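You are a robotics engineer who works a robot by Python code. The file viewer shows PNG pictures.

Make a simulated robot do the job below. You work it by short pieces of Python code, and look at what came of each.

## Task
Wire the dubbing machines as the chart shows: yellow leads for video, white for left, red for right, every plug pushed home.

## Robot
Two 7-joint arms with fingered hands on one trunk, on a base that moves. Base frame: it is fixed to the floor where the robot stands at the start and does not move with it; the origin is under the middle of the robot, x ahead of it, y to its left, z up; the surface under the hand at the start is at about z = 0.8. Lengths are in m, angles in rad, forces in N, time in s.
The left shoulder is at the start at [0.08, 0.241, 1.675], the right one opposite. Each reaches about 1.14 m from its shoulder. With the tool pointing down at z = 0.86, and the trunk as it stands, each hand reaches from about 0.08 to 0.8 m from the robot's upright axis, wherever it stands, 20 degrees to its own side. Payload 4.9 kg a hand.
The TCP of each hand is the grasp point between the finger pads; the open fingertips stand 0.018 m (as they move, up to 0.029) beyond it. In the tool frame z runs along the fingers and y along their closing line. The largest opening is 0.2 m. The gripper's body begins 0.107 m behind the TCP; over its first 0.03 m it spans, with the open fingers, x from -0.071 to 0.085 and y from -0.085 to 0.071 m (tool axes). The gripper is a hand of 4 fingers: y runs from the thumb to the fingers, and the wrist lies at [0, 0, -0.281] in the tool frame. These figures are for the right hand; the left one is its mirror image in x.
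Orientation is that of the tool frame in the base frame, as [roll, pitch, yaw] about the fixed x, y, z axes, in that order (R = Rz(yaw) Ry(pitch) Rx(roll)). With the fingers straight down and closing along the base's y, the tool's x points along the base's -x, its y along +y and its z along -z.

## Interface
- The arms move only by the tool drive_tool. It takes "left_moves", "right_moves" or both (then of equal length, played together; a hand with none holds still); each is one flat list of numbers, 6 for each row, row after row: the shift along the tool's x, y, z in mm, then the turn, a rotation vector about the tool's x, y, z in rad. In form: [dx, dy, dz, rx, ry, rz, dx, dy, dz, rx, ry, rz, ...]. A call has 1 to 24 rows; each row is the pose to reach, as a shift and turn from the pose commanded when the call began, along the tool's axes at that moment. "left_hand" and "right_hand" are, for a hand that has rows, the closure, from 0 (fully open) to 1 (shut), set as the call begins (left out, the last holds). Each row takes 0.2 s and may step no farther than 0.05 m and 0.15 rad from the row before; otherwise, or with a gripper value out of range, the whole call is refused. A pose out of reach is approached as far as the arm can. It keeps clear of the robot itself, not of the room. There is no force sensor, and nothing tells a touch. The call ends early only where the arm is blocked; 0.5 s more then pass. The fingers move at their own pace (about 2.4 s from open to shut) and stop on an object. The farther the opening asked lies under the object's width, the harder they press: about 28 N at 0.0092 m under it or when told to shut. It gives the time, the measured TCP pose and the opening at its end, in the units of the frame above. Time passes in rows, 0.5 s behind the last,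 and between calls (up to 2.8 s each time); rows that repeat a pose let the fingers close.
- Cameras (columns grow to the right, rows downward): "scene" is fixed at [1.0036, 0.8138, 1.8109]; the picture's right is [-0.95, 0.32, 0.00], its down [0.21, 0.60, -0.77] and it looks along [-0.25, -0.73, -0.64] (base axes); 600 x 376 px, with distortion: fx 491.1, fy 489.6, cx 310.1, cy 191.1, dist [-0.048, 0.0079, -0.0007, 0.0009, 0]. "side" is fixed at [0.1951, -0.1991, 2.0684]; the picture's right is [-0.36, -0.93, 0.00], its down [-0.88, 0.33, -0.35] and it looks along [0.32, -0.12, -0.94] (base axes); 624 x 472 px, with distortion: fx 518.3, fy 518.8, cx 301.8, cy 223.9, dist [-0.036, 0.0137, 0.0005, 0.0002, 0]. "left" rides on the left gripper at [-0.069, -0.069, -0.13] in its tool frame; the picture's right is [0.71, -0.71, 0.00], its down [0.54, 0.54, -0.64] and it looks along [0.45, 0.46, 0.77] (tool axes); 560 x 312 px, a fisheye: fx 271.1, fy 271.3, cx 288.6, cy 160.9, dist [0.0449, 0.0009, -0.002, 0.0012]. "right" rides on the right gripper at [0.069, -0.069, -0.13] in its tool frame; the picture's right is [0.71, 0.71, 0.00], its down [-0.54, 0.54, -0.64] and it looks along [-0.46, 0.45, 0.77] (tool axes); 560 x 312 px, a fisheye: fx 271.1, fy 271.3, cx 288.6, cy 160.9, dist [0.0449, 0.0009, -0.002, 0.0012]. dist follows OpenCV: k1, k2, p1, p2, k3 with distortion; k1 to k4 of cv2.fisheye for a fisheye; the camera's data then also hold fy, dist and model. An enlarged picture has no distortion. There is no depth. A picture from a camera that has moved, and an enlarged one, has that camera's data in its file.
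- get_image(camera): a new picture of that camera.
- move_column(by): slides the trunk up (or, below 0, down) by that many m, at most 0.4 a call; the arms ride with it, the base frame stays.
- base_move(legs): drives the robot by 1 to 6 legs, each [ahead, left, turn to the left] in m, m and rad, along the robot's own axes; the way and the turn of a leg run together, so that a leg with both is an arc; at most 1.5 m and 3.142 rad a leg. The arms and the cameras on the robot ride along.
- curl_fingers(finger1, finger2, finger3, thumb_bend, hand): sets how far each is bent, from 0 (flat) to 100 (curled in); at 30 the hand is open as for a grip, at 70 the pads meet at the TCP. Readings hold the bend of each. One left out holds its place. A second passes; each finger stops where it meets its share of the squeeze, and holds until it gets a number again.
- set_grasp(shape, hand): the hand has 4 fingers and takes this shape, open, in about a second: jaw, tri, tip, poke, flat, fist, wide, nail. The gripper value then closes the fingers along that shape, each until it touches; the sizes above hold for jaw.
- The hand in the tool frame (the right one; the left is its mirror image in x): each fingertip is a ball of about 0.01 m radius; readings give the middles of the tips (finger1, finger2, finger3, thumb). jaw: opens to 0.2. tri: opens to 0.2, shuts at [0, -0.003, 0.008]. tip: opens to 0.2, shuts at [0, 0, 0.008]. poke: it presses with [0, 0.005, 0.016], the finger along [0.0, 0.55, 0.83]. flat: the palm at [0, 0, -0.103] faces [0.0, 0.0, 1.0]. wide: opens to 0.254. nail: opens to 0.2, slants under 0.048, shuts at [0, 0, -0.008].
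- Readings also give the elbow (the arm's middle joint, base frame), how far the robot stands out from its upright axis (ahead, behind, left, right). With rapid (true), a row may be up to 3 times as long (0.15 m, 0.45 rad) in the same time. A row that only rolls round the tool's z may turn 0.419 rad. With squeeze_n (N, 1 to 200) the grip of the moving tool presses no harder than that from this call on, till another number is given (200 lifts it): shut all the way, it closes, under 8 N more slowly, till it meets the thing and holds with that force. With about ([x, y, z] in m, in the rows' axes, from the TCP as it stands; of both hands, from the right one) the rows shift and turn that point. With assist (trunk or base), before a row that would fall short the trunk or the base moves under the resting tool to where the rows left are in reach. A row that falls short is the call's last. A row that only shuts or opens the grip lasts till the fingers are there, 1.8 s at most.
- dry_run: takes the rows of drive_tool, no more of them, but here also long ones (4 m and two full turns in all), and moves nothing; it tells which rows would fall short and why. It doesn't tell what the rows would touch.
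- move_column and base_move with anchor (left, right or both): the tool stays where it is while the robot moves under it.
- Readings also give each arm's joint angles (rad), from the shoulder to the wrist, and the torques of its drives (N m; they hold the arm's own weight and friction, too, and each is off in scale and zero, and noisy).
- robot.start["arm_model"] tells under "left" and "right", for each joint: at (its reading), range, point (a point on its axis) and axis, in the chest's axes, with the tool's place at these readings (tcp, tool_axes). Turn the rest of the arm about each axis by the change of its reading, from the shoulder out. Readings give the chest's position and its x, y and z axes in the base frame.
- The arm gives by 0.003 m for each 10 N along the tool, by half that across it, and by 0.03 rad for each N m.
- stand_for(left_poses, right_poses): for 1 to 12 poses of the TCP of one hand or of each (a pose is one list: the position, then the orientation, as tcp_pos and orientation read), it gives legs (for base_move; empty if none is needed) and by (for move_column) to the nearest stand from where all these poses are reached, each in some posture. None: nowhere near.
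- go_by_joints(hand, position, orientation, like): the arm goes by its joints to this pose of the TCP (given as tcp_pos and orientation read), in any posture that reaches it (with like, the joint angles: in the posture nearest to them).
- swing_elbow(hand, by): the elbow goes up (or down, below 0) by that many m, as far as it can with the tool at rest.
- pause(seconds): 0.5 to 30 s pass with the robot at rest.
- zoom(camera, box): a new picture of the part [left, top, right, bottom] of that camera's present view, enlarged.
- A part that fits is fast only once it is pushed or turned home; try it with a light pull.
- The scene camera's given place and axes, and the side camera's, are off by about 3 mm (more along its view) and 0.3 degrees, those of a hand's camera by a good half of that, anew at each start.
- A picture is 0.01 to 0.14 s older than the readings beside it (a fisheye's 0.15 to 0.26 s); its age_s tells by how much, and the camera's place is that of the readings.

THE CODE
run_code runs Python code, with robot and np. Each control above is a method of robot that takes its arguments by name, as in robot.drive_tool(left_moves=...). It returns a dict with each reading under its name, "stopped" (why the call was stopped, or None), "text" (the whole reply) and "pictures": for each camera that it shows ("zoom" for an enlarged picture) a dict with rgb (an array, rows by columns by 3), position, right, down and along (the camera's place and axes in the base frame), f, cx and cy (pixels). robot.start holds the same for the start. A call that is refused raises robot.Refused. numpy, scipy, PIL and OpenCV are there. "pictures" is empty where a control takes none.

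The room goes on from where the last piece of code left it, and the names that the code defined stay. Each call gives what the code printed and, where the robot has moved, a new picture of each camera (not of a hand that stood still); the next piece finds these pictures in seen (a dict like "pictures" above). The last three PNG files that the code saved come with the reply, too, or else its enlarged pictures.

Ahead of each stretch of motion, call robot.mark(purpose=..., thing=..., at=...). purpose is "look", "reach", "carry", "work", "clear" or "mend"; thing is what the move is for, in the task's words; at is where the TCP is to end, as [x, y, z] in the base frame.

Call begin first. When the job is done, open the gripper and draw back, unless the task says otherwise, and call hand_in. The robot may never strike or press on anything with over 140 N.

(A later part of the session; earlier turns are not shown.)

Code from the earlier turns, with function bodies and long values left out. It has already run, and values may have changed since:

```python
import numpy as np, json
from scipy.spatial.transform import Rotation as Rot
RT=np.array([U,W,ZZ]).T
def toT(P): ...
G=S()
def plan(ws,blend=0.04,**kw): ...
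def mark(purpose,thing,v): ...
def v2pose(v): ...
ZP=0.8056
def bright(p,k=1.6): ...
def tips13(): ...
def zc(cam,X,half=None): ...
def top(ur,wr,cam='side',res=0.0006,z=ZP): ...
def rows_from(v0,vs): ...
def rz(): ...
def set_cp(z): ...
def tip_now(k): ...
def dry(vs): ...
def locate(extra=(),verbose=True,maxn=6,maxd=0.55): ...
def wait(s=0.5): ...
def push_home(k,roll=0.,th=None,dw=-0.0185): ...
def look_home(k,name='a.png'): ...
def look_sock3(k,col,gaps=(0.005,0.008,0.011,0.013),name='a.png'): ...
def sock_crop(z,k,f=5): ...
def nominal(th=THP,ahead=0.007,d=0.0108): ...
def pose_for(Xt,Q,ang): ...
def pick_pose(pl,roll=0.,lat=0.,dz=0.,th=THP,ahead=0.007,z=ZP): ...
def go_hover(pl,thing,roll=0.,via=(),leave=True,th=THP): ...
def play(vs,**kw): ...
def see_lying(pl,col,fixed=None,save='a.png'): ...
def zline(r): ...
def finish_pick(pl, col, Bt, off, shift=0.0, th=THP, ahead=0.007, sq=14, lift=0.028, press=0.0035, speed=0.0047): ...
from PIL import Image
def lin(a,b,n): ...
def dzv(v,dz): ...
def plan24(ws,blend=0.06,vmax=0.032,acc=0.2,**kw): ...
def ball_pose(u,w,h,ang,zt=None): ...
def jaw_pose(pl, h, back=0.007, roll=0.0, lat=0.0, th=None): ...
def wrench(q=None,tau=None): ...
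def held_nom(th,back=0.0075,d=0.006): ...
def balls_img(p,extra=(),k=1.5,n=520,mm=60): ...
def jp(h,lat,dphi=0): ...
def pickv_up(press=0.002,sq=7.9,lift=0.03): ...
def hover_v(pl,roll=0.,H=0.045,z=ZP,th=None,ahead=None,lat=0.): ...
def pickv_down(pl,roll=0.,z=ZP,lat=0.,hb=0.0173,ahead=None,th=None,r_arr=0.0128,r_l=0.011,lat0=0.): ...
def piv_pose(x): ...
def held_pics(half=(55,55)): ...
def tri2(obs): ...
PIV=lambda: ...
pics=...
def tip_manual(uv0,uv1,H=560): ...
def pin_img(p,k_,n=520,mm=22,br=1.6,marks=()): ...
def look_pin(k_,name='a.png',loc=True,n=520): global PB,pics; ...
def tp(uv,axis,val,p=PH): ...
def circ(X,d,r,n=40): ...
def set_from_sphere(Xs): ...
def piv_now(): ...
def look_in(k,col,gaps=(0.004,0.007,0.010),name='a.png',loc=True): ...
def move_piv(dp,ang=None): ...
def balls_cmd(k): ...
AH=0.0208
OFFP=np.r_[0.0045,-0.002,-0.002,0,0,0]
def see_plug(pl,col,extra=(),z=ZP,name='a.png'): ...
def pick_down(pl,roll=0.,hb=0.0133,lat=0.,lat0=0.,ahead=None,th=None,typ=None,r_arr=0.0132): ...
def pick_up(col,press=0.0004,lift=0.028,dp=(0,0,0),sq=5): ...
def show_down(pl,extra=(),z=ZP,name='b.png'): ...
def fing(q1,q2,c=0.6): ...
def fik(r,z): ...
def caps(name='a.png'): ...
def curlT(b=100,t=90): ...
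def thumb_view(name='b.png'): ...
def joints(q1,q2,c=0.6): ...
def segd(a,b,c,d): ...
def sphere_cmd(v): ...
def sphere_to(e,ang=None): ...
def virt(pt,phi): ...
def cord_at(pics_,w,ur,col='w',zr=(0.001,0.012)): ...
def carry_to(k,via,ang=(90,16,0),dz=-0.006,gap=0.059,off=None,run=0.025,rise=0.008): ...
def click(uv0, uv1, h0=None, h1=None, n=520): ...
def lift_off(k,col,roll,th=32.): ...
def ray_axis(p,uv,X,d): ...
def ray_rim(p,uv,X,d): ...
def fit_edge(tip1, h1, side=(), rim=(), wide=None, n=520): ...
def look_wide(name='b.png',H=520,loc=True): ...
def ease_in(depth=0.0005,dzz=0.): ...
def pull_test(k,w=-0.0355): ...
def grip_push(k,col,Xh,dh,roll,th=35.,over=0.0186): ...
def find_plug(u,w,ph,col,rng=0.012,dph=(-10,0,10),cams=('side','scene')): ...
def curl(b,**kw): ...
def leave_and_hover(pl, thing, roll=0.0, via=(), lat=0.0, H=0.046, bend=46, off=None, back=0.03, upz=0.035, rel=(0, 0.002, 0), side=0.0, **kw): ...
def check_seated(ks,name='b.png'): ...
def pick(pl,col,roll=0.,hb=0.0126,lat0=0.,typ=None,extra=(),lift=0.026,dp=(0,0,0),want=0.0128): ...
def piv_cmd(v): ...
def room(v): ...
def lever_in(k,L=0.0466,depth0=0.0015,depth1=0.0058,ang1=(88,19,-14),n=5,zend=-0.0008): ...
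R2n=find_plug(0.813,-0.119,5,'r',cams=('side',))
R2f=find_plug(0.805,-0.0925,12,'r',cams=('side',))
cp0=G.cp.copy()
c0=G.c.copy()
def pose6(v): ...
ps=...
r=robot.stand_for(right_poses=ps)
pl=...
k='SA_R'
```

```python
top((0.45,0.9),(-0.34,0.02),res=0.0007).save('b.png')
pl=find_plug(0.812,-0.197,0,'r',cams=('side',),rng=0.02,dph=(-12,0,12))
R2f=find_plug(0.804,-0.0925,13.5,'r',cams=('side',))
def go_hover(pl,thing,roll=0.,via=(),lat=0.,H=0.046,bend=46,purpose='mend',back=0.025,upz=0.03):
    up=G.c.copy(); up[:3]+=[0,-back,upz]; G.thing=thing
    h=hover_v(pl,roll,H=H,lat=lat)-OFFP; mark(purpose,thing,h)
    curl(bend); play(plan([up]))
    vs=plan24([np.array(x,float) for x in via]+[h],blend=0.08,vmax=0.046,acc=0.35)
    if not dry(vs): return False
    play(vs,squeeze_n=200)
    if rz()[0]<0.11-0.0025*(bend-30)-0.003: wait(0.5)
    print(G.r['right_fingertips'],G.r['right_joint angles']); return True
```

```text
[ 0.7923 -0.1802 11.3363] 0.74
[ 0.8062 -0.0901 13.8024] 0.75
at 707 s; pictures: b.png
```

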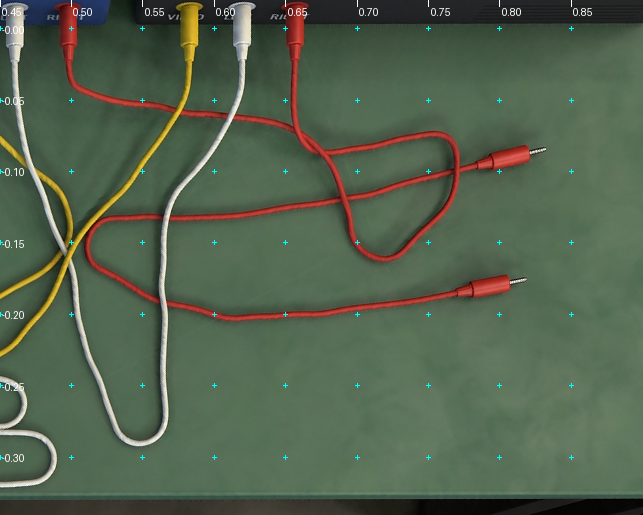

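```python
if go_hover(pl,'red lead, first plug',via=[[0.52,-0.18,0.885,65,10,-2],[0.70,-0.185,0.865,20,3,0]]):
    pl=see_plug(pl,'r',extra=[(*R2f,'r')])
```

```text
curl 46 t 708.7  | cmd [ 0.3567 -0.0532  0.8276] [90. 16. -6.] | m-c [ 2.8 -1.5 -2.5] | r,z,x,y [20.1 -2.1 -0.7  0. ] | F [ 0.2  0.  -0.1]
t 710.0  | cmd [ 0.3567 -0.0782  0.8576] [90. 16. -6.] | m-c [ 3.7 -0.4 -1.7] | r,z,x,y [34.3  3.6 -0.2 -0.5] | F [ 0.  -0.2 -0.3]
every row is in reach
t 713.5  | cmd [ 0.7678 -0.1822  0.8383] [11.3  2.   0. ] | m-c [ 3.8 -0.5 -1.4] | r,z,x,y [69.   7.8 -0.3  0.2] | F [ 0.5 -0.3 -0.2]
[[0.0687, 0.0001, 0.0079], [0.0003, -0.0253, -0.0709], [-0.0692, 0.0002, 0.0078], [-0.0004, 0.0234, -0.0246]] [-0.635, -0.775, 2.018, 1.169, 0.661, -1.541, 0.689]
locate [] true-meas [0. 0. 0.] true-cmd [ 3.8 -0.5 -1.4] [ 0.16 -0.02  0.06] res mm None
hand cam [ 0.791  -0.1799 11.0035] 0.67 vs given [-1.3  0.3 -0.3]
two cams [ 0.7916 -0.1802  0.805 ] [10.2  2.9] [(np.float32(0.56), np.float32(0.25)), (np.float32(0.52), np.float32(0.15))]
at 714 s; pictures: scene, right, side, a.png
```

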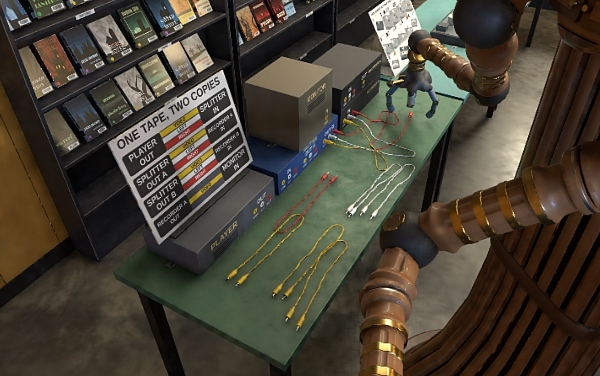

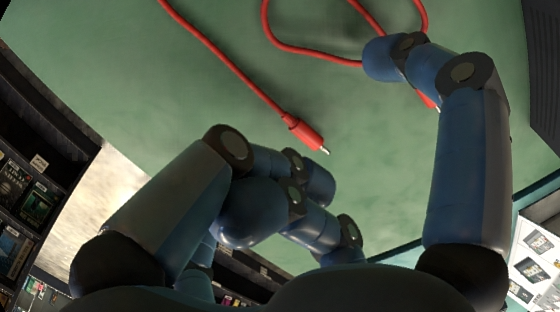

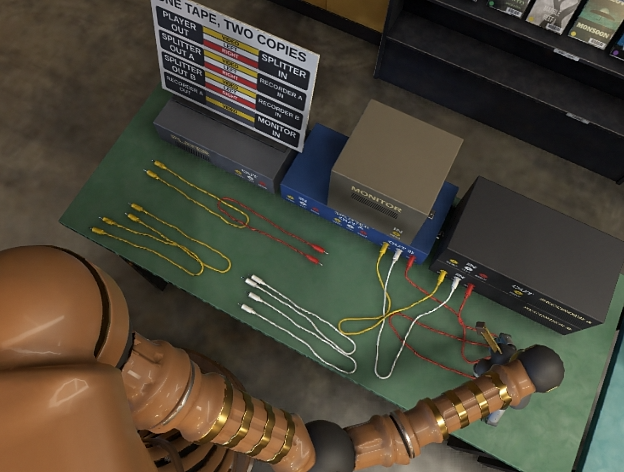

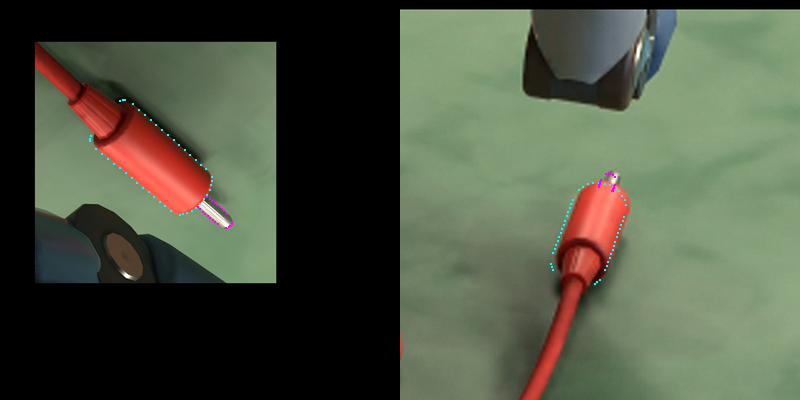

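```python
if pick(pl,'r',roll=0.,typ=[0.0040,-0.0003,-0.0008],lift=0.03,want=0.0124):
    z=zc('scene',G.P,(22,13.8)); Image.fromarray(bright(z,1.6)['rgb']).save('c.png')
    if rz()[0]<0.0109 and carry_to(k,[[0.762,-0.152,0.868,45,5,0],[0.70,-0.125,0.885,88,8,0],[0.56,-0.125,0.885,105,10,0],[0.43,-0.135,0.875,108,12,-2],[0.352,-0.135,0.853,94,15,-5]],ang=(90,16,-6),dz=-0.008):
        look_wide(); look_pin(k,loc=False); tip_now(k)
else: look_wide()
```

```text
t 714.2  | cmd [ 0.7671 -0.1833  0.8345] [11.  2.  0.] | m-c [ 3.1 -0.7  0.7] | r,z,x,y [69.   7.8 -0.3  0.2] | F [-0.  -0.4  0.3]
curl 100 t 715.5  | cmd [ 0.7671 -0.1833  0.8345] [11.  2.  0.] | m-c [ 3.  -0.7  0.8] | r,z,x,y [52.4  7.5  0.2 -0.2] | F [ 0.2 -0.4 -0. ]
t 717.2  | cmd [ 0.7671 -0.1833  0.8205] [11.  2.  0.] | m-c [ 4.5 -0.2 -0.3] | r,z,x,y [26.9 -2.3  0.3  0.3] | F [ 0.1 -0.3  0.5]
t 720.9  | cmd [ 0.7671 -0.1833  0.8037] [11.  2.  0.] | m-c [ 3.6 -1.2 -0.5] | r,z,x,y [ 11.  -10.2   0.3   0.2] | F [-0.  -0.2  0.9]
locate [] true-meas [0. 0. 0.] true-cmd [ 3.6 -1.2 -0.5] [ 0.03  0.1  -0.06] res mm None
balls z 13.9 final 14.1 press 1.7 rear face [ 0.7  7.9 -2.1]
t 721.6  | cmd [ 0.7671 -0.1833  0.802 ] [11.  2.  0.] | m-c [ 4.7  0.  -1.3] | r,z,x,y [ 10.9 -10.8   0.3  -0.2] | F [ 0.8  0.2 -0.7]
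curl 100 t 722.7  | cmd [ 0.7671 -0.1833  0.802 ] [11.  2.  0.] | m-c [ 5.   0.1 -1.4] | r,z,x,y [ 10.9 -10.4  -0.5  -0.4] | F [ 0.3  0.3 -0.6]
t 724.1  | cmd [ 0.7671 -0.1833  0.832 ] [11.  2.  0.] | m-c [ 4.4  0.4 -0.8] | r,z,x,y [ 10.9 -10.4  -0.5  -0.4] | F [-0.  -0.1  0.4]
[[0.0104, -0.0009, -0.0109], [0.0005, -0.021, -0.0738], [-0.0114, 0.0001, -0.0098], [0.0, 0.024, -0.0269]]
at 724 s; pictures: scene, right, side, c.png
```

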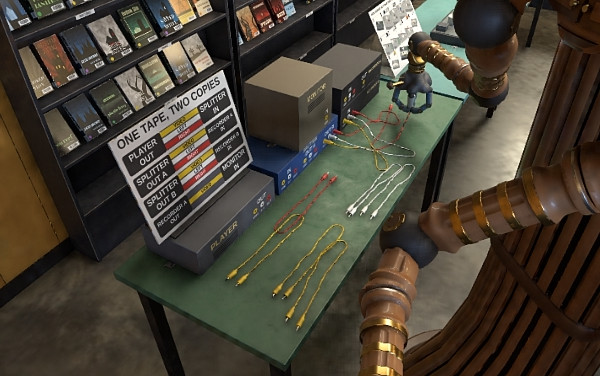

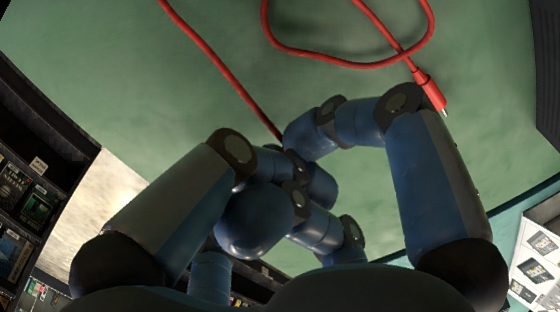

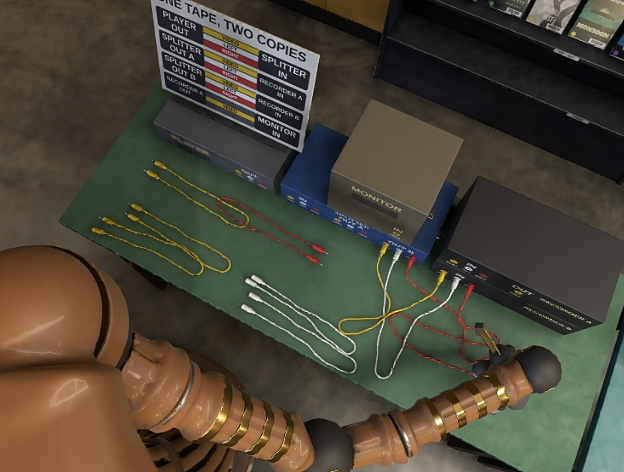

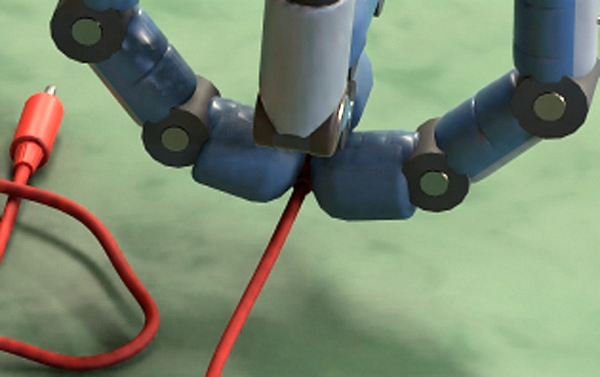

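```python
if carry_to(k,[[0.762,-0.152,0.868,45,5,0],[0.70,-0.125,0.885,88,8,0],[0.56,-0.125,0.885,105,10,0],[0.43,-0.135,0.875,108,12,-2],[0.352,-0.135,0.853,94,15,-5]],ang=(90,16,-6),dz=-0.008):
    look_wide(); look_pin(k,loc=False); tip_now(k)
```

```text
24 rows
every row is in reach
t 729.4  | cmd [ 0.3557 -0.0529  0.8263] [90. 16. -6.] | m-c [ 4.  -2.6 -1.8] | r,z,x,y [ 11.1 -10.7  -0.3   0.3] | F [ 0.3  0.5 -0.7]
([0.0108, 0.0005, -0.0116], [-0.0114, 0.0001, -0.0098]) [-0.161, -0.367, 1.173, 1.965, 0.265, -1.513, -0.08]
locate ['SA_L', 'SI_R', 'SA_R'] true-meas [-0.4  0.1 -0.2] true-cmd [ 3.5 -2.5 -2. ] [0.11 0.19 0.08] res mm 0.18
tip-socket mm [ -1.8 -13.3   0.8] [91.3 11.1]
at 729 s; pictures: scene, right, side, b.png, a.png
```

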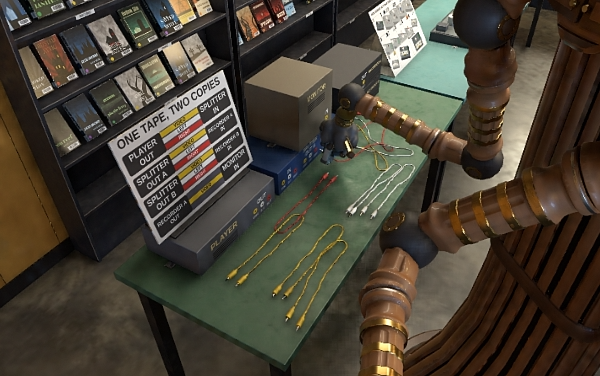

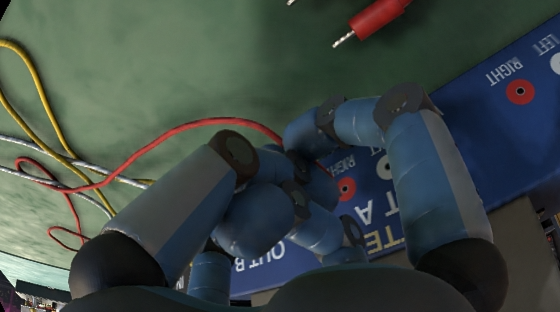

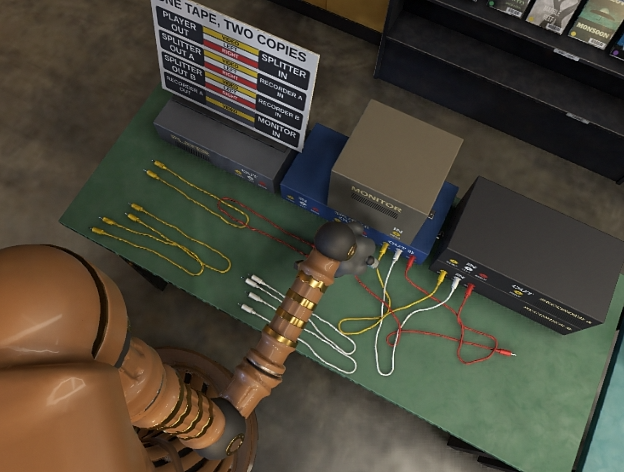

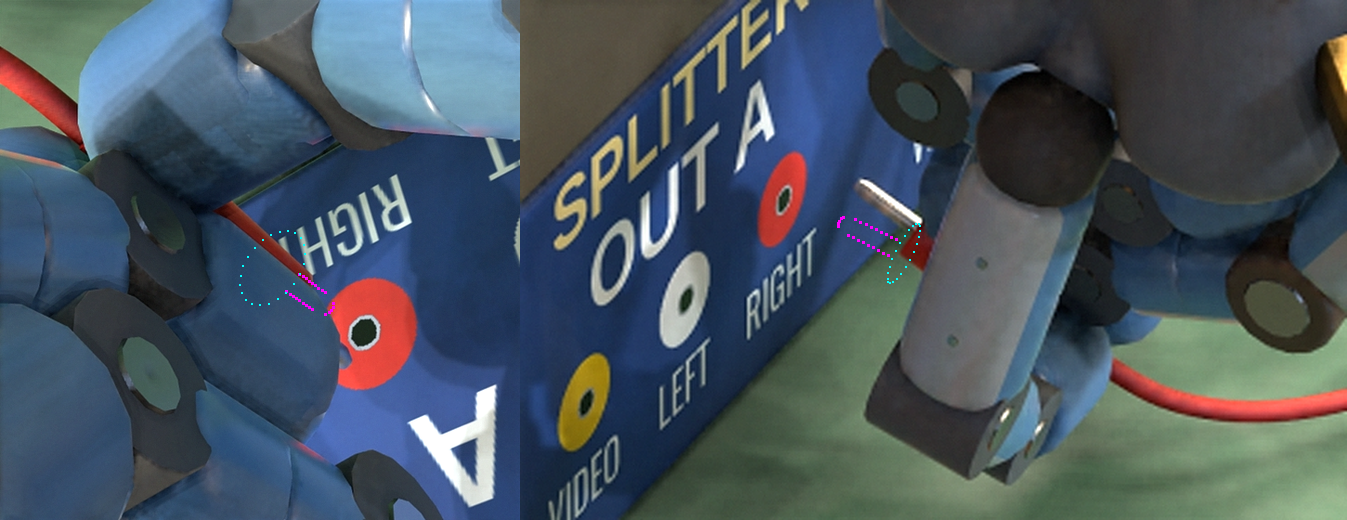

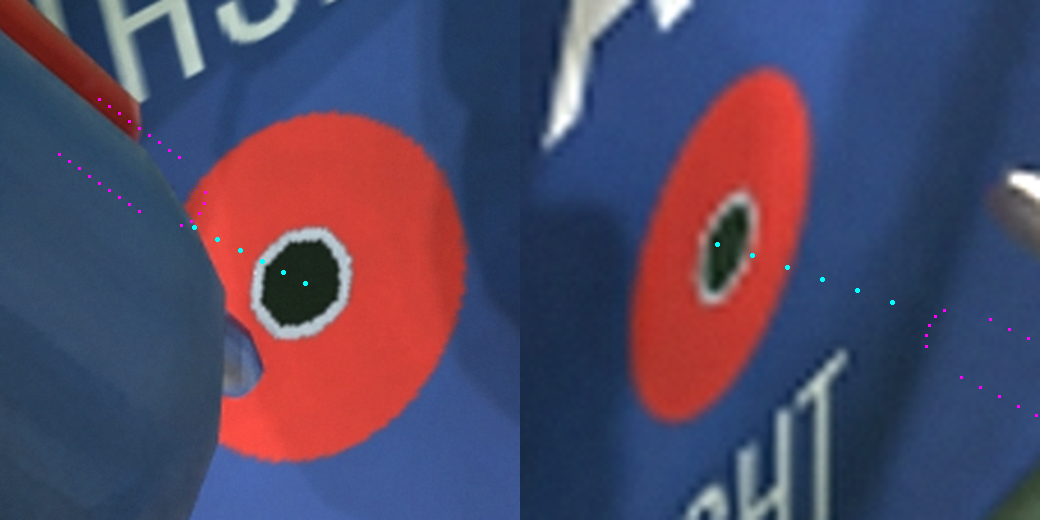

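```python
Xs=click((229,364),(1019,200),(302,283),(727,247))
v=sphere_to([0.0,-0.0055,0.003],[88,16,-8]); print(np.round(piv_cmd(v)*1000,1),room(v))
if room(v)[0]>3 and room(v)[1]>4:
    mark('carry',G.thing,v); play(plan([v],vmax=0.006,wmax=0.06))
    look_pin(k); tip_now(k)
```

```text
res mm [-0.02  0.09 -0.02  0.09]
sphere-socket [ -4.9 -19.1  12.4] slide,pitch,yaw [-0.4 11.2  2.4] world [95.8 26.9]
[  3.4 -46.4 -17.7] [ 7.5 17.7]
t 731.1  | cmd [ 0.36   -0.0393  0.8171] [88. 16. -8.] | m-c [ 3.6 -2.3 -1. ] | r,z,x,y [ 11.1 -10.7  -0.3   0.3] | F [0.2 0.  0.3]
locate ['SA_L', 'SI_R', 'SA_R'] true-meas [ 0.6 -0.9  0.9] true-cmd [ 4.2 -3.2 -0.1] [ 0.3   0.09 -0.17] res mm 0.39
tip-socket mm [ 0.3 -4.7  5.5] [95.1 26.6]
at 731 s; pictures: scene, right, side, a.png
```

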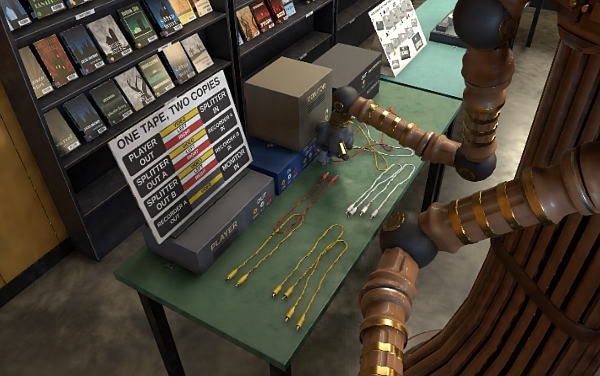

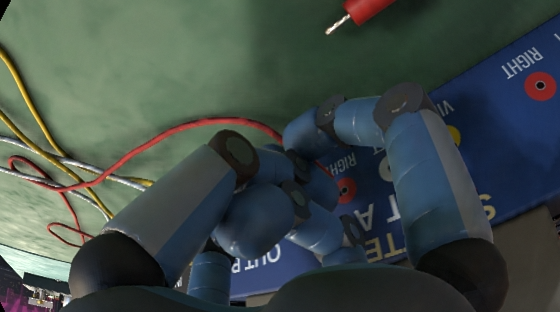

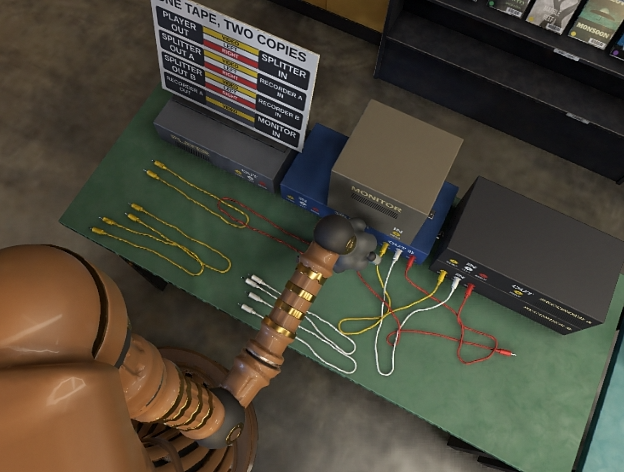

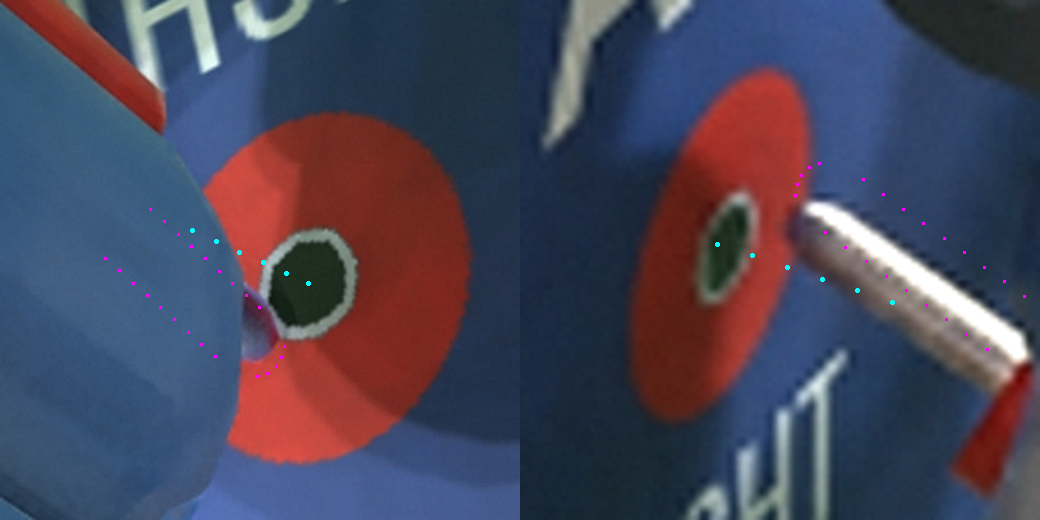

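```python
Xs=click((248,329),(817,228),(308,284),(727,247)); e=G.e_s
v=G.c.copy(); v[:3]+=[-e[0],-0.0034-e[1],-e[2]*0.8]; print(np.round(piv_cmd(v)*1000,1),room(v))
mark('carry',G.thing,v); play([(G.c+v)/2,v])
look_pin(k); tip_now(k)
```

```text
res mm [ 0.17 -0.5   0.12 -0.47]
sphere-socket [ 0.8 -4.8  2.9] slide,pitch,yaw [-0.   8.3  2.3] world [94.5 23.8]
[  3.3 -45.7 -18.1] [ 6.6 17.1]
t 731.8  | cmd [ 0.3592 -0.0379  0.8147] [88. 16. -8.] | m-c [ 4.1 -1.1 -0.5] | r,z,x,y [ 11.1 -10.7  -0.3   0.3] | F [-0.   0.3  0.2]
locate ['SI_R', 'SA_R'] true-meas [ 0.2 -0.5 -0. ] true-cmd [ 4.3 -1.6 -0.6] [ 0.44  0.14 -0.35] res mm 0.06
tip-socket mm [-0.3 -0.4  0.8] [94.7 23.8]
at 732 s; pictures: scene, side, a.png
```

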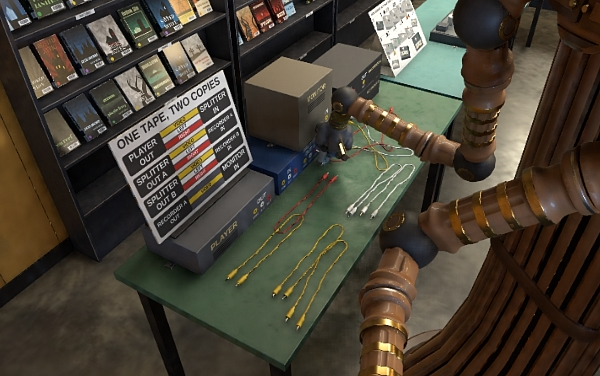

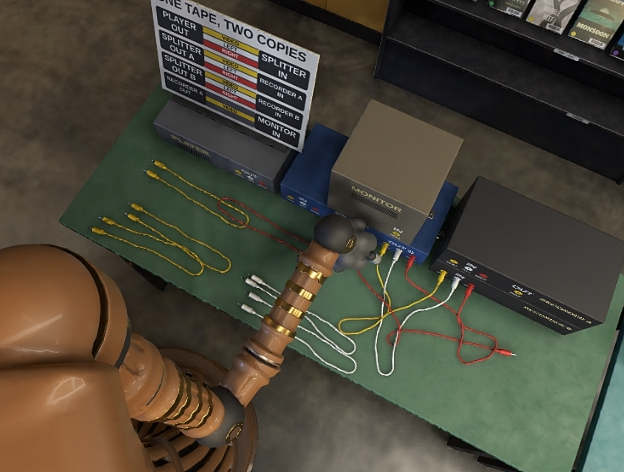

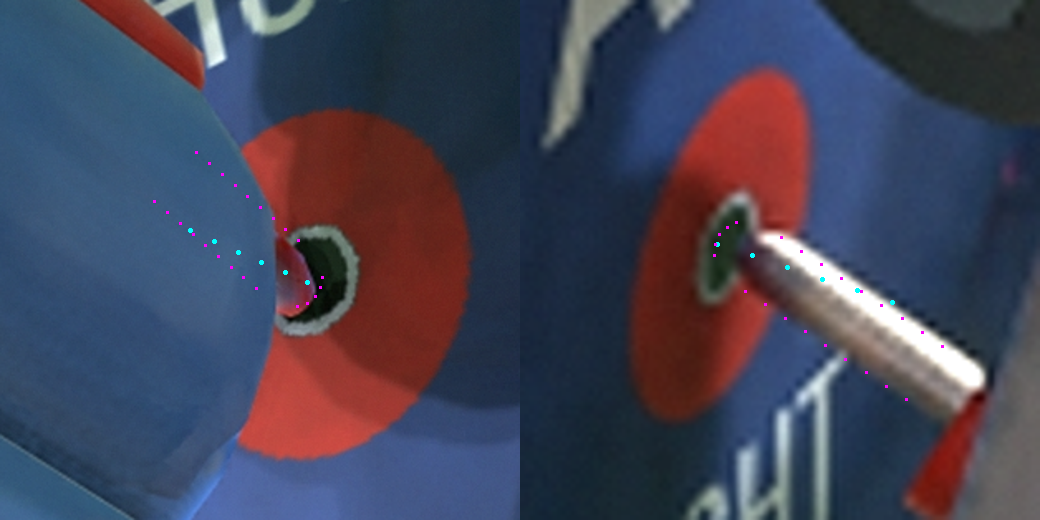

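```python
Xs=click((285,286),(770,258),(310,279),(727,247))
ease_in(0.0007,dzz=0.0002); look_pin(k); tip_now(k)
def tip_in_hole():
    # scene camera: is the socket's dark hole covered by the pin?
    p,b=pics[1],PB[1]; return None
```

```text
res mm [ 0.12 -0.34  0.09 -0.32]
sphere-socket [-0.3 -2.7  0.9] slide,pitch,yaw [-0.5  9.6  2.4] world [95.  25.1]
t 732.8  | cmd [ 0.3595 -0.0345  0.8141] [88. 16. -8.] | m-c [ 2.9 -1.2 -2.3] | r,z,x,y [ 11.1 -10.7  -0.3   0.3] | F [ 0.4  0.  -0. ]
locate ['SI_R', 'SA_R'] true-meas [ 0.7 -0.8  0.6] true-cmd [ 3.6 -2.  -1.7] [ 0.52 -0.03 -0.17] res mm 0.16
tip-socket mm [-0.7  1.8 -0.3] [95.  24.9]
at 733 s; pictures: scene, side, a.png
```

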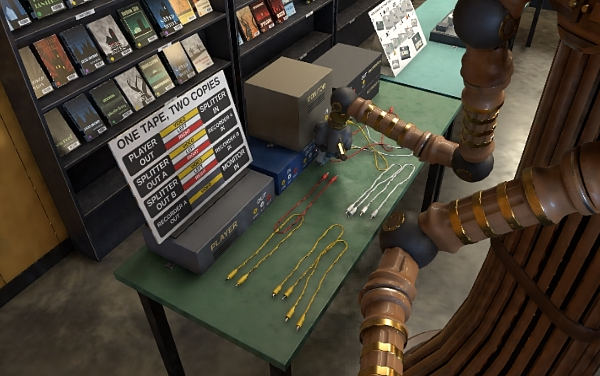

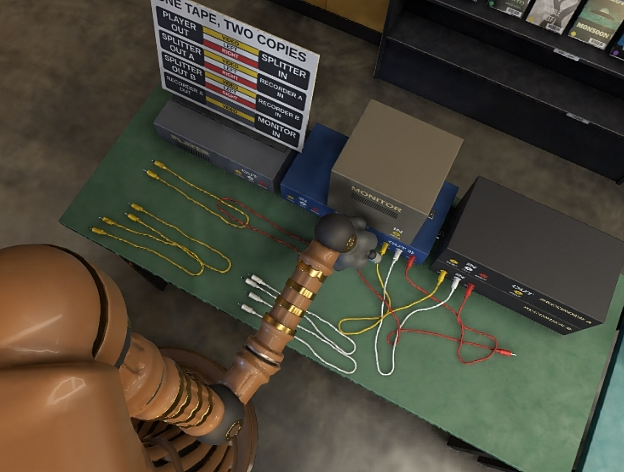

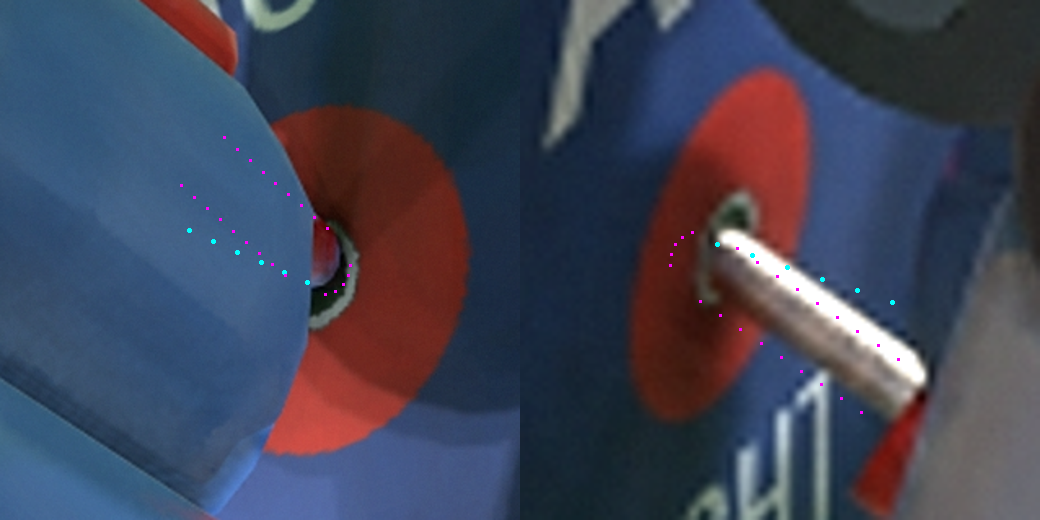

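```python
a=G.c.copy(); a[:3]+=[0.0003,0.0009,0.0008]; play([a]); locate()
lever_in(k,ang1=(89,19,-6),n=6)
print(G.r['right_fingertips']); look_pin(k); print(np.round(piv_now()*1000,1))
```

```text
t 733.3  | cmd [ 0.3598 -0.0336  0.8149] [88. 16. -8.] | m-c [ 3.  -2.9 -0.8] | r,z,x,y [ 11.4 -10.5   0.   -0.8] | F [-0.1  0.3  0.6]
locate ['SI_R', 'SA_R'] true-meas [ 0.4 -0.  -1.3] true-cmd [ 3.5 -2.9 -2. ] [ 0.42 -0.05 -0.23] res mm 0.2
pivot [  3.1 -41.1 -19.7] L now 47.0
room 1.2
t 735.5  | cmd [ 0.3566 -0.0332  0.8338] [89. 19. -6.] | m-c [ 3.1 -2.6 -0.6] | r,z,x,y [ 11.2 -10.6   0.3  -1.4] | F [-0.   2.8  0.1]
[[0.0114, -0.0017, -0.0112], [0.0006, -0.0214, -0.0729], [-0.0109, -0.0011, -0.01], [0.0002, 0.0236, -0.0277]]
locate ['SA_L', 'SI_R', 'SA_R'] true-meas [ 1.2 -0.3 -0. ] true-cmd [ 4.2 -2.9 -0.6] [0.18 0.06 0.  ] res mm 0.25
[  0.8 -40.7   0.4]
at 735 s; pictures: scene, right, side, a.png
```

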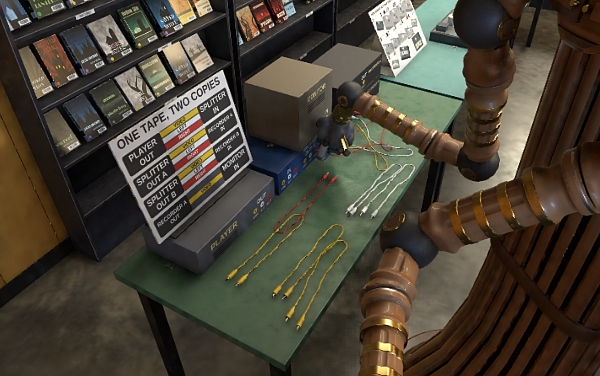

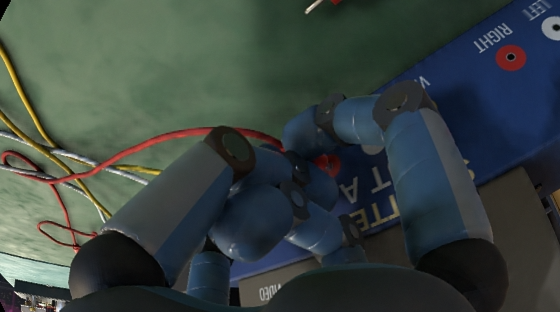

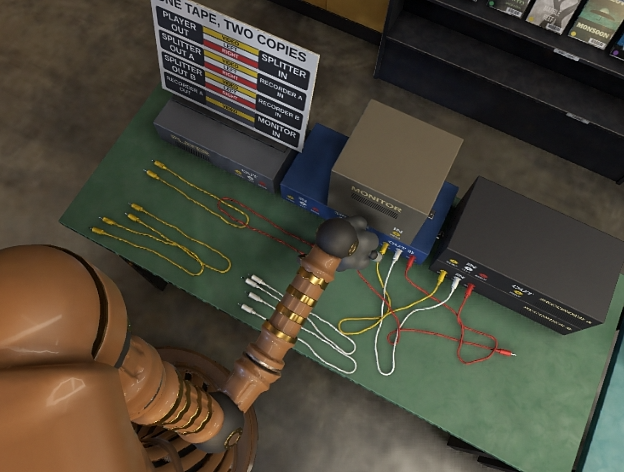

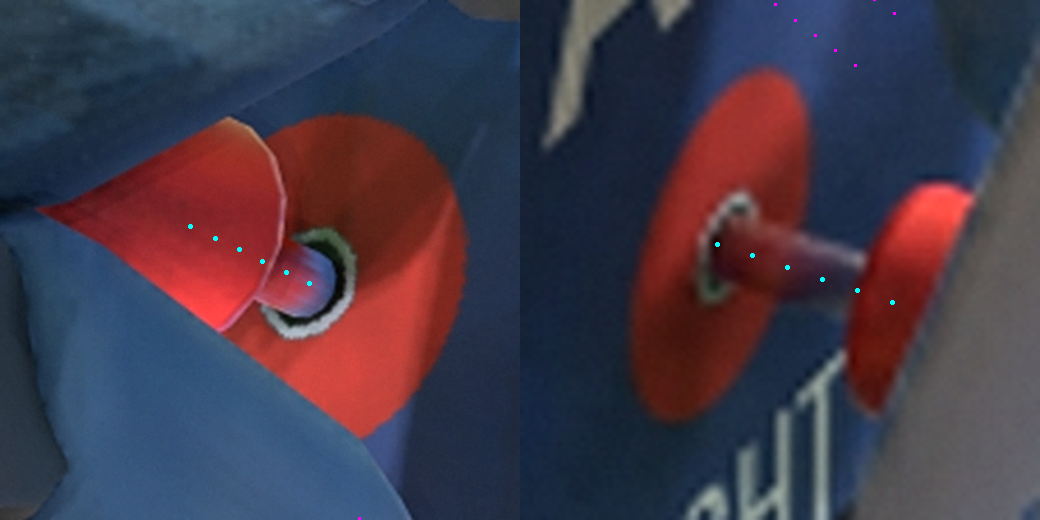

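```python
def finish(k,col,roll):
    Xh,dh=lift_off(k,col,roll); g,pt,yw,sc=G.sock
    Image.open('a.png').save('c.png')
    if not(9<g<12.3 and 2<pt<14 and abs(yw)<7 and sc>0.14): print('CHECK'); G.Xh,G.dh=Xh,dh; return False
    if grip_push(k,col,Xh,dh,roll): pull_test(k,w=-0.0368); return True
    return False
ok=finish(k,'r',-8); print(ok)
top((0.1,0.9),(-0.34,0.02),res=0.0007).save('b.png')
```

```text
t 737.3  | cmd [ 0.356  -0.0401  0.853 ] [90. 32. -8.] | m-c [ 2.9 -1.2 -2.3] | r,z,x,y [ 10.2 -11.4  -0.1  -0.1] | F [ 0.2  0.4 -0.7]
curl 65.5 t 738.6  | cmd [ 0.356  -0.0401  0.853 ] [90. 32. -8.] | m-c [ 2.6 -1.2 -2.4] | r,z,x,y [16.7  3.2 -0.4 -0.2] | F [ 0.4  0.1 -0. ]
[[0.0163, 0.0003, 0.0034], [-0.0003, -0.024, -0.0708], [-0.0171, -0.0007, 0.003], [0.0002, 0.024, -0.0291]]
locate ['SA_V', 'SI_R', 'SI_L', 'M_V', 'RA_V'] true-meas [ 0.9 -0.8  1. ] true-cmd [ 3.5 -2.  -1.4] [0.27 0.2  0.02] res mm 0.14
gap mm 10.4 pitch 5.2 yaw 6.4 score 0.31
relief in tool [-2.8 -8.9 26.7] tips [-0.0009 -0.0486  0.02  ]
grip at [  4.8 -43.1  -4.4]
t 740.1  | cmd [ 0.3616 -0.0374  0.8319] [96.4 37.  -8. ] | m-c [ 3.1 -1.4 -2.4] | r,z,x,y [22.4  7.8  0.2  0.4] | F [ 0.3 -0.7  0.7]
locate ['SA_R', 'SI_R', 'SI_L', 'M_V'] true-meas [0.2 0.2 2.4] true-cmd [ 3.2 -1.2 -0. ] [ 0.05  0.07 -0.27] res mm 0.13
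miss [ 0.2 -0.7 -0.8]
curl 70 t 741.4  | cmd [ 0.3616 -0.0374  0.8319] [96.4 37.  -8. ] | m-c [ 3.  -2.1 -2.1] | r,z,x,y [11.4  9.9 -0.6 -0.8] | F [0.3 0.8 0.8]
curl 100 t 742.3  | cmd [ 0.3616 -0.0374  0.8319] [96.4 37.  -8. ] | m-c [ 3.  -1.6 -2.2] | r,z,x,y [10.   8.8 -0.6 -0. ] | F [0.1 0.9 0.7]
([0.0094, 0.0, 0.009], [-0.0107, -0.0001, 0.0087])
t 744.0  | cmd [ 0.356  -0.0251  0.839 ] [90. 35. -8.] | m-c [ 4.4 -5.4 -1.7] | r,z,x,y [10.1  8.8 -0.4 -3.9] | F [-0.2  9.4 -0.4]
([0.0098, -0.0035, 0.0091], [-0.0105, -0.0043, 0.0084])
locate ['SA_V', 'SI_R', 'SA_R', 'SI_L', 'M_V'] true-meas [ 0.  -0.2  0.8] true-cmd [ 4.5 -5.6 -1. ] [-0.06 -0.41 -0.09] res mm 0.15
balls [  0.9 -37.3  -0.2]
t 745.1  | cmd [ 0.3544 -0.0132  0.8419] [90. 35. -8.] | m-c [ 5.4 -8.2 -0.3] | r,z,x,y [10.7  8.4  0.2 -7.6] | F [ 0.  16.1  1.7]
([0.0109, -0.0079, 0.0088], [-0.0105, -0.0073, 0.0081])
locate ['SA_V', 'SI_R', 'SA_R', 'M_V'] true-meas [ 0.1 -1.  -0.9] true-cmd [ 5.5 -9.2 -1.2] [ 0.02 -0.59 -0.1 ] res mm 0.12
balls [  0.2 -32.2   0.5]
t 746.1  | cmd [ 0.3571 -0.0314  0.8355] [90. 35. -8.] | m-c [ 1.3 -0.3 -1.5] | r,z,x,y [10.   9.  -0.3  2.4] | F [-1.2 -3.6 -0.7]
([0.0097, 0.0026, 0.0091], [-0.0104, 0.0023, 0.0088])
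True
at 746 s; pictures: scene, right, side, c.png, a.png, b.png
```

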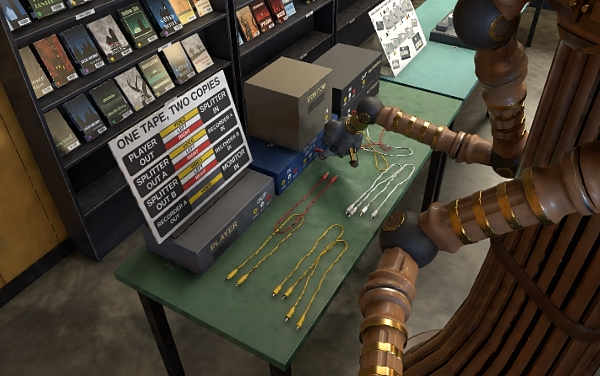

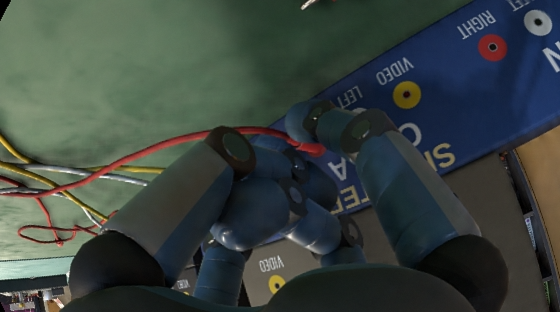

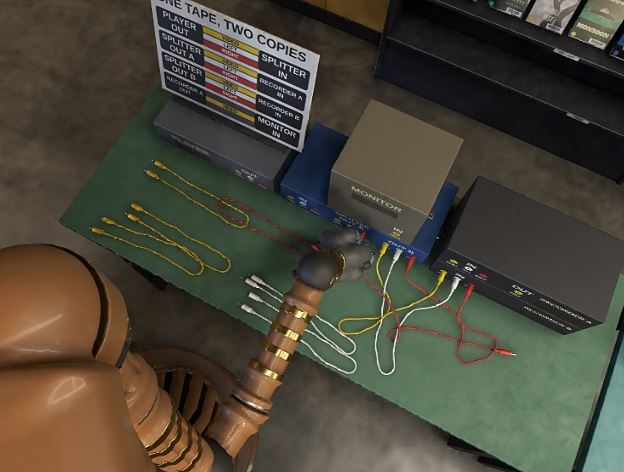

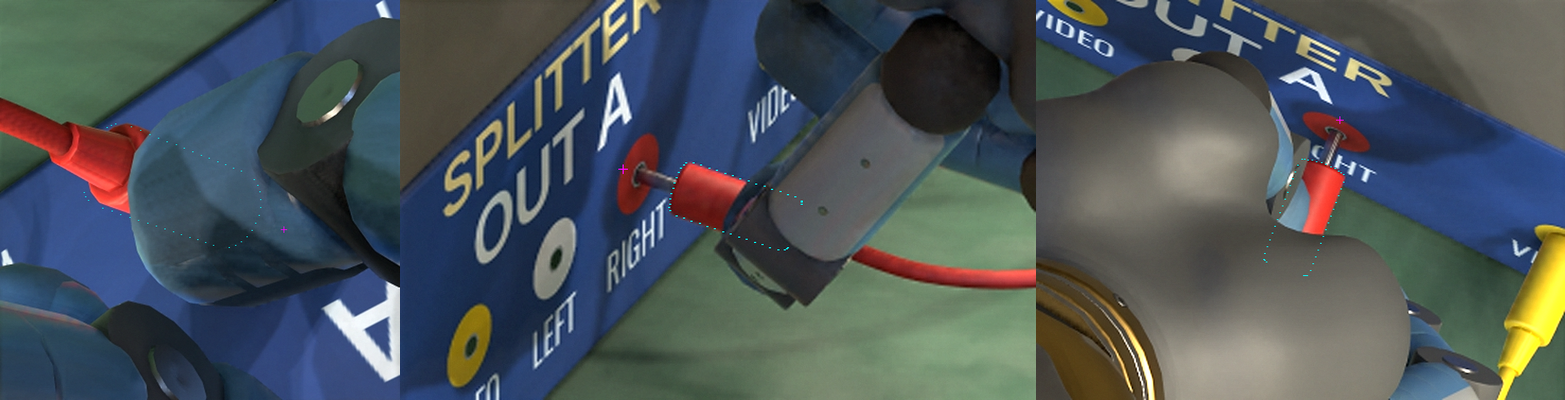

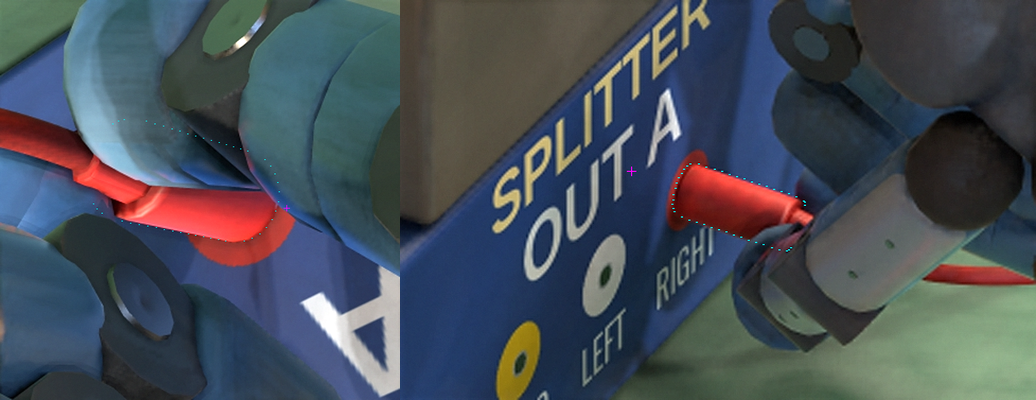

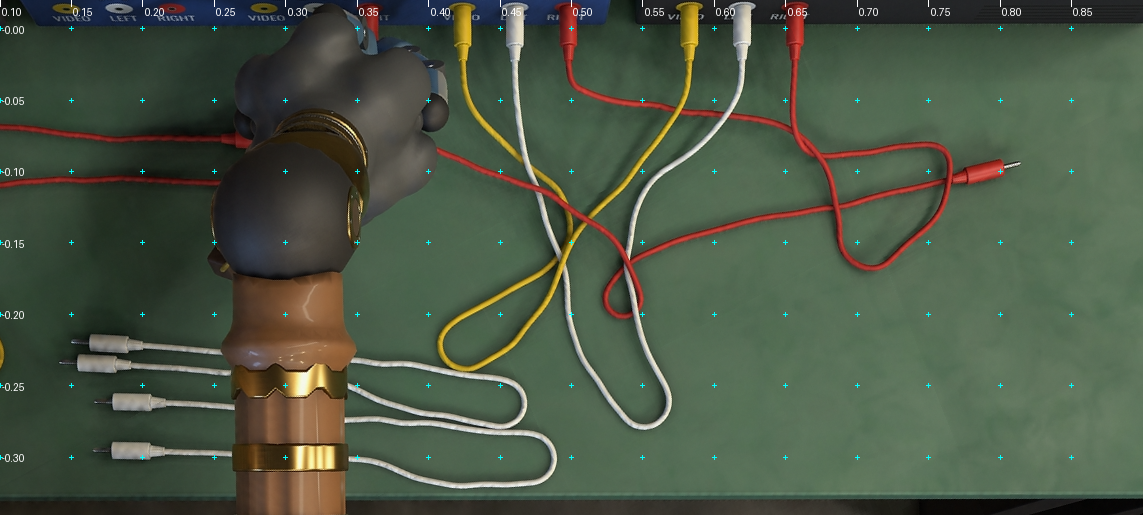

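```python
G.used.add('SA_R')
pl=find_plug(0.789,-0.1005,13,'r',cams=('side',))
up=G.c.copy(); up[:3]+=[0,-0.03,0.035]; mark('clear',G.thing,up)
v=G.c.copy(); v[:3]+=[0.0005,0.0028,0.0005]; play([v],squeeze_n=4); curl(66)
play(plan([up])); set_cp(0.); G.thing='red lead, second plug'
OFFX=np.r_[0.0041,-0.0004,-0.0008,0,0,0]
h=jaw_pose(pl,0.034,back=0.0,th=2)-OFFX
vs=plan24([np.array([0.52,-0.16,0.895,62,14,-3]),np.array([0.72,-0.125,0.875,22,4,0]),h],blend=0.08,vmax=0.046,acc=0.35)
if dry(vs):
    mark('reach',G.thing,h); play(vs,squeeze_n=200); print(tips13())
    pl=see_plug(pl,'r'); print(np.round((G.t-G.c)[:3]*1000,1))
check_seated(['SA_R','SB_V'])
```

```text
[ 0.7883 -0.1002 14.0583] 0.74
t 746.8  | cmd [ 0.3576 -0.0286  0.836 ] [90. 35. -8.] | m-c [ 3.7 -2.7 -1. ] | r,z,x,y [10.5  9.2  0.1  2.2] | F [ 1.2 -0.2 -0.8]
curl 66 t 748.1  | cmd [ 0.3576 -0.0286  0.836 ] [90. 35. -8.] | m-c [ 4.1 -3.  -1.1] | r,z,x,y [16.2  8.8  0.6 -0.1] | F [ 0.3  0.1 -0.3]
t 749.4  | cmd [ 0.3571 -0.0614  0.8705] [90. 35. -8.] | m-c [ 3.9 -2.3 -0.4] | r,z,x,y [20.   8.4  0.2 -0.2] | F [ 0.1  0.5 -0.7]
every row is in reach
t 752.9  | cmd [ 0.7839 -0.0999  0.8424] [14.1  2.   0. ] | m-c [2.9 0.8 1.3] | r,z,x,y [20.   8.4  0.2 -0.2] | F [ 0.5 -0.2  0. ]
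([0.0202, -0.0003, 0.0082], [-0.0198, 0.0, 0.0085])
locate [] true-meas [0. 0. 0.] true-cmd [2.9 0.8 1.3] [ 0.36 -0.13  0.17] res mm None
hand cam [ 0.7883 -0.0998 13.1229] 0.5 vs given [ 0.   0.4 -0.9]
two cams [ 0.7886 -0.1001  0.805 ] [13.8  1.9] [(np.float32(0.5), np.float32(0.28)), (np.float32(0.6), np.float32(0.14))]
[2.9 0.8 1.3]
at 753 s; pictures: scene, right, side, a.png, b.png
```

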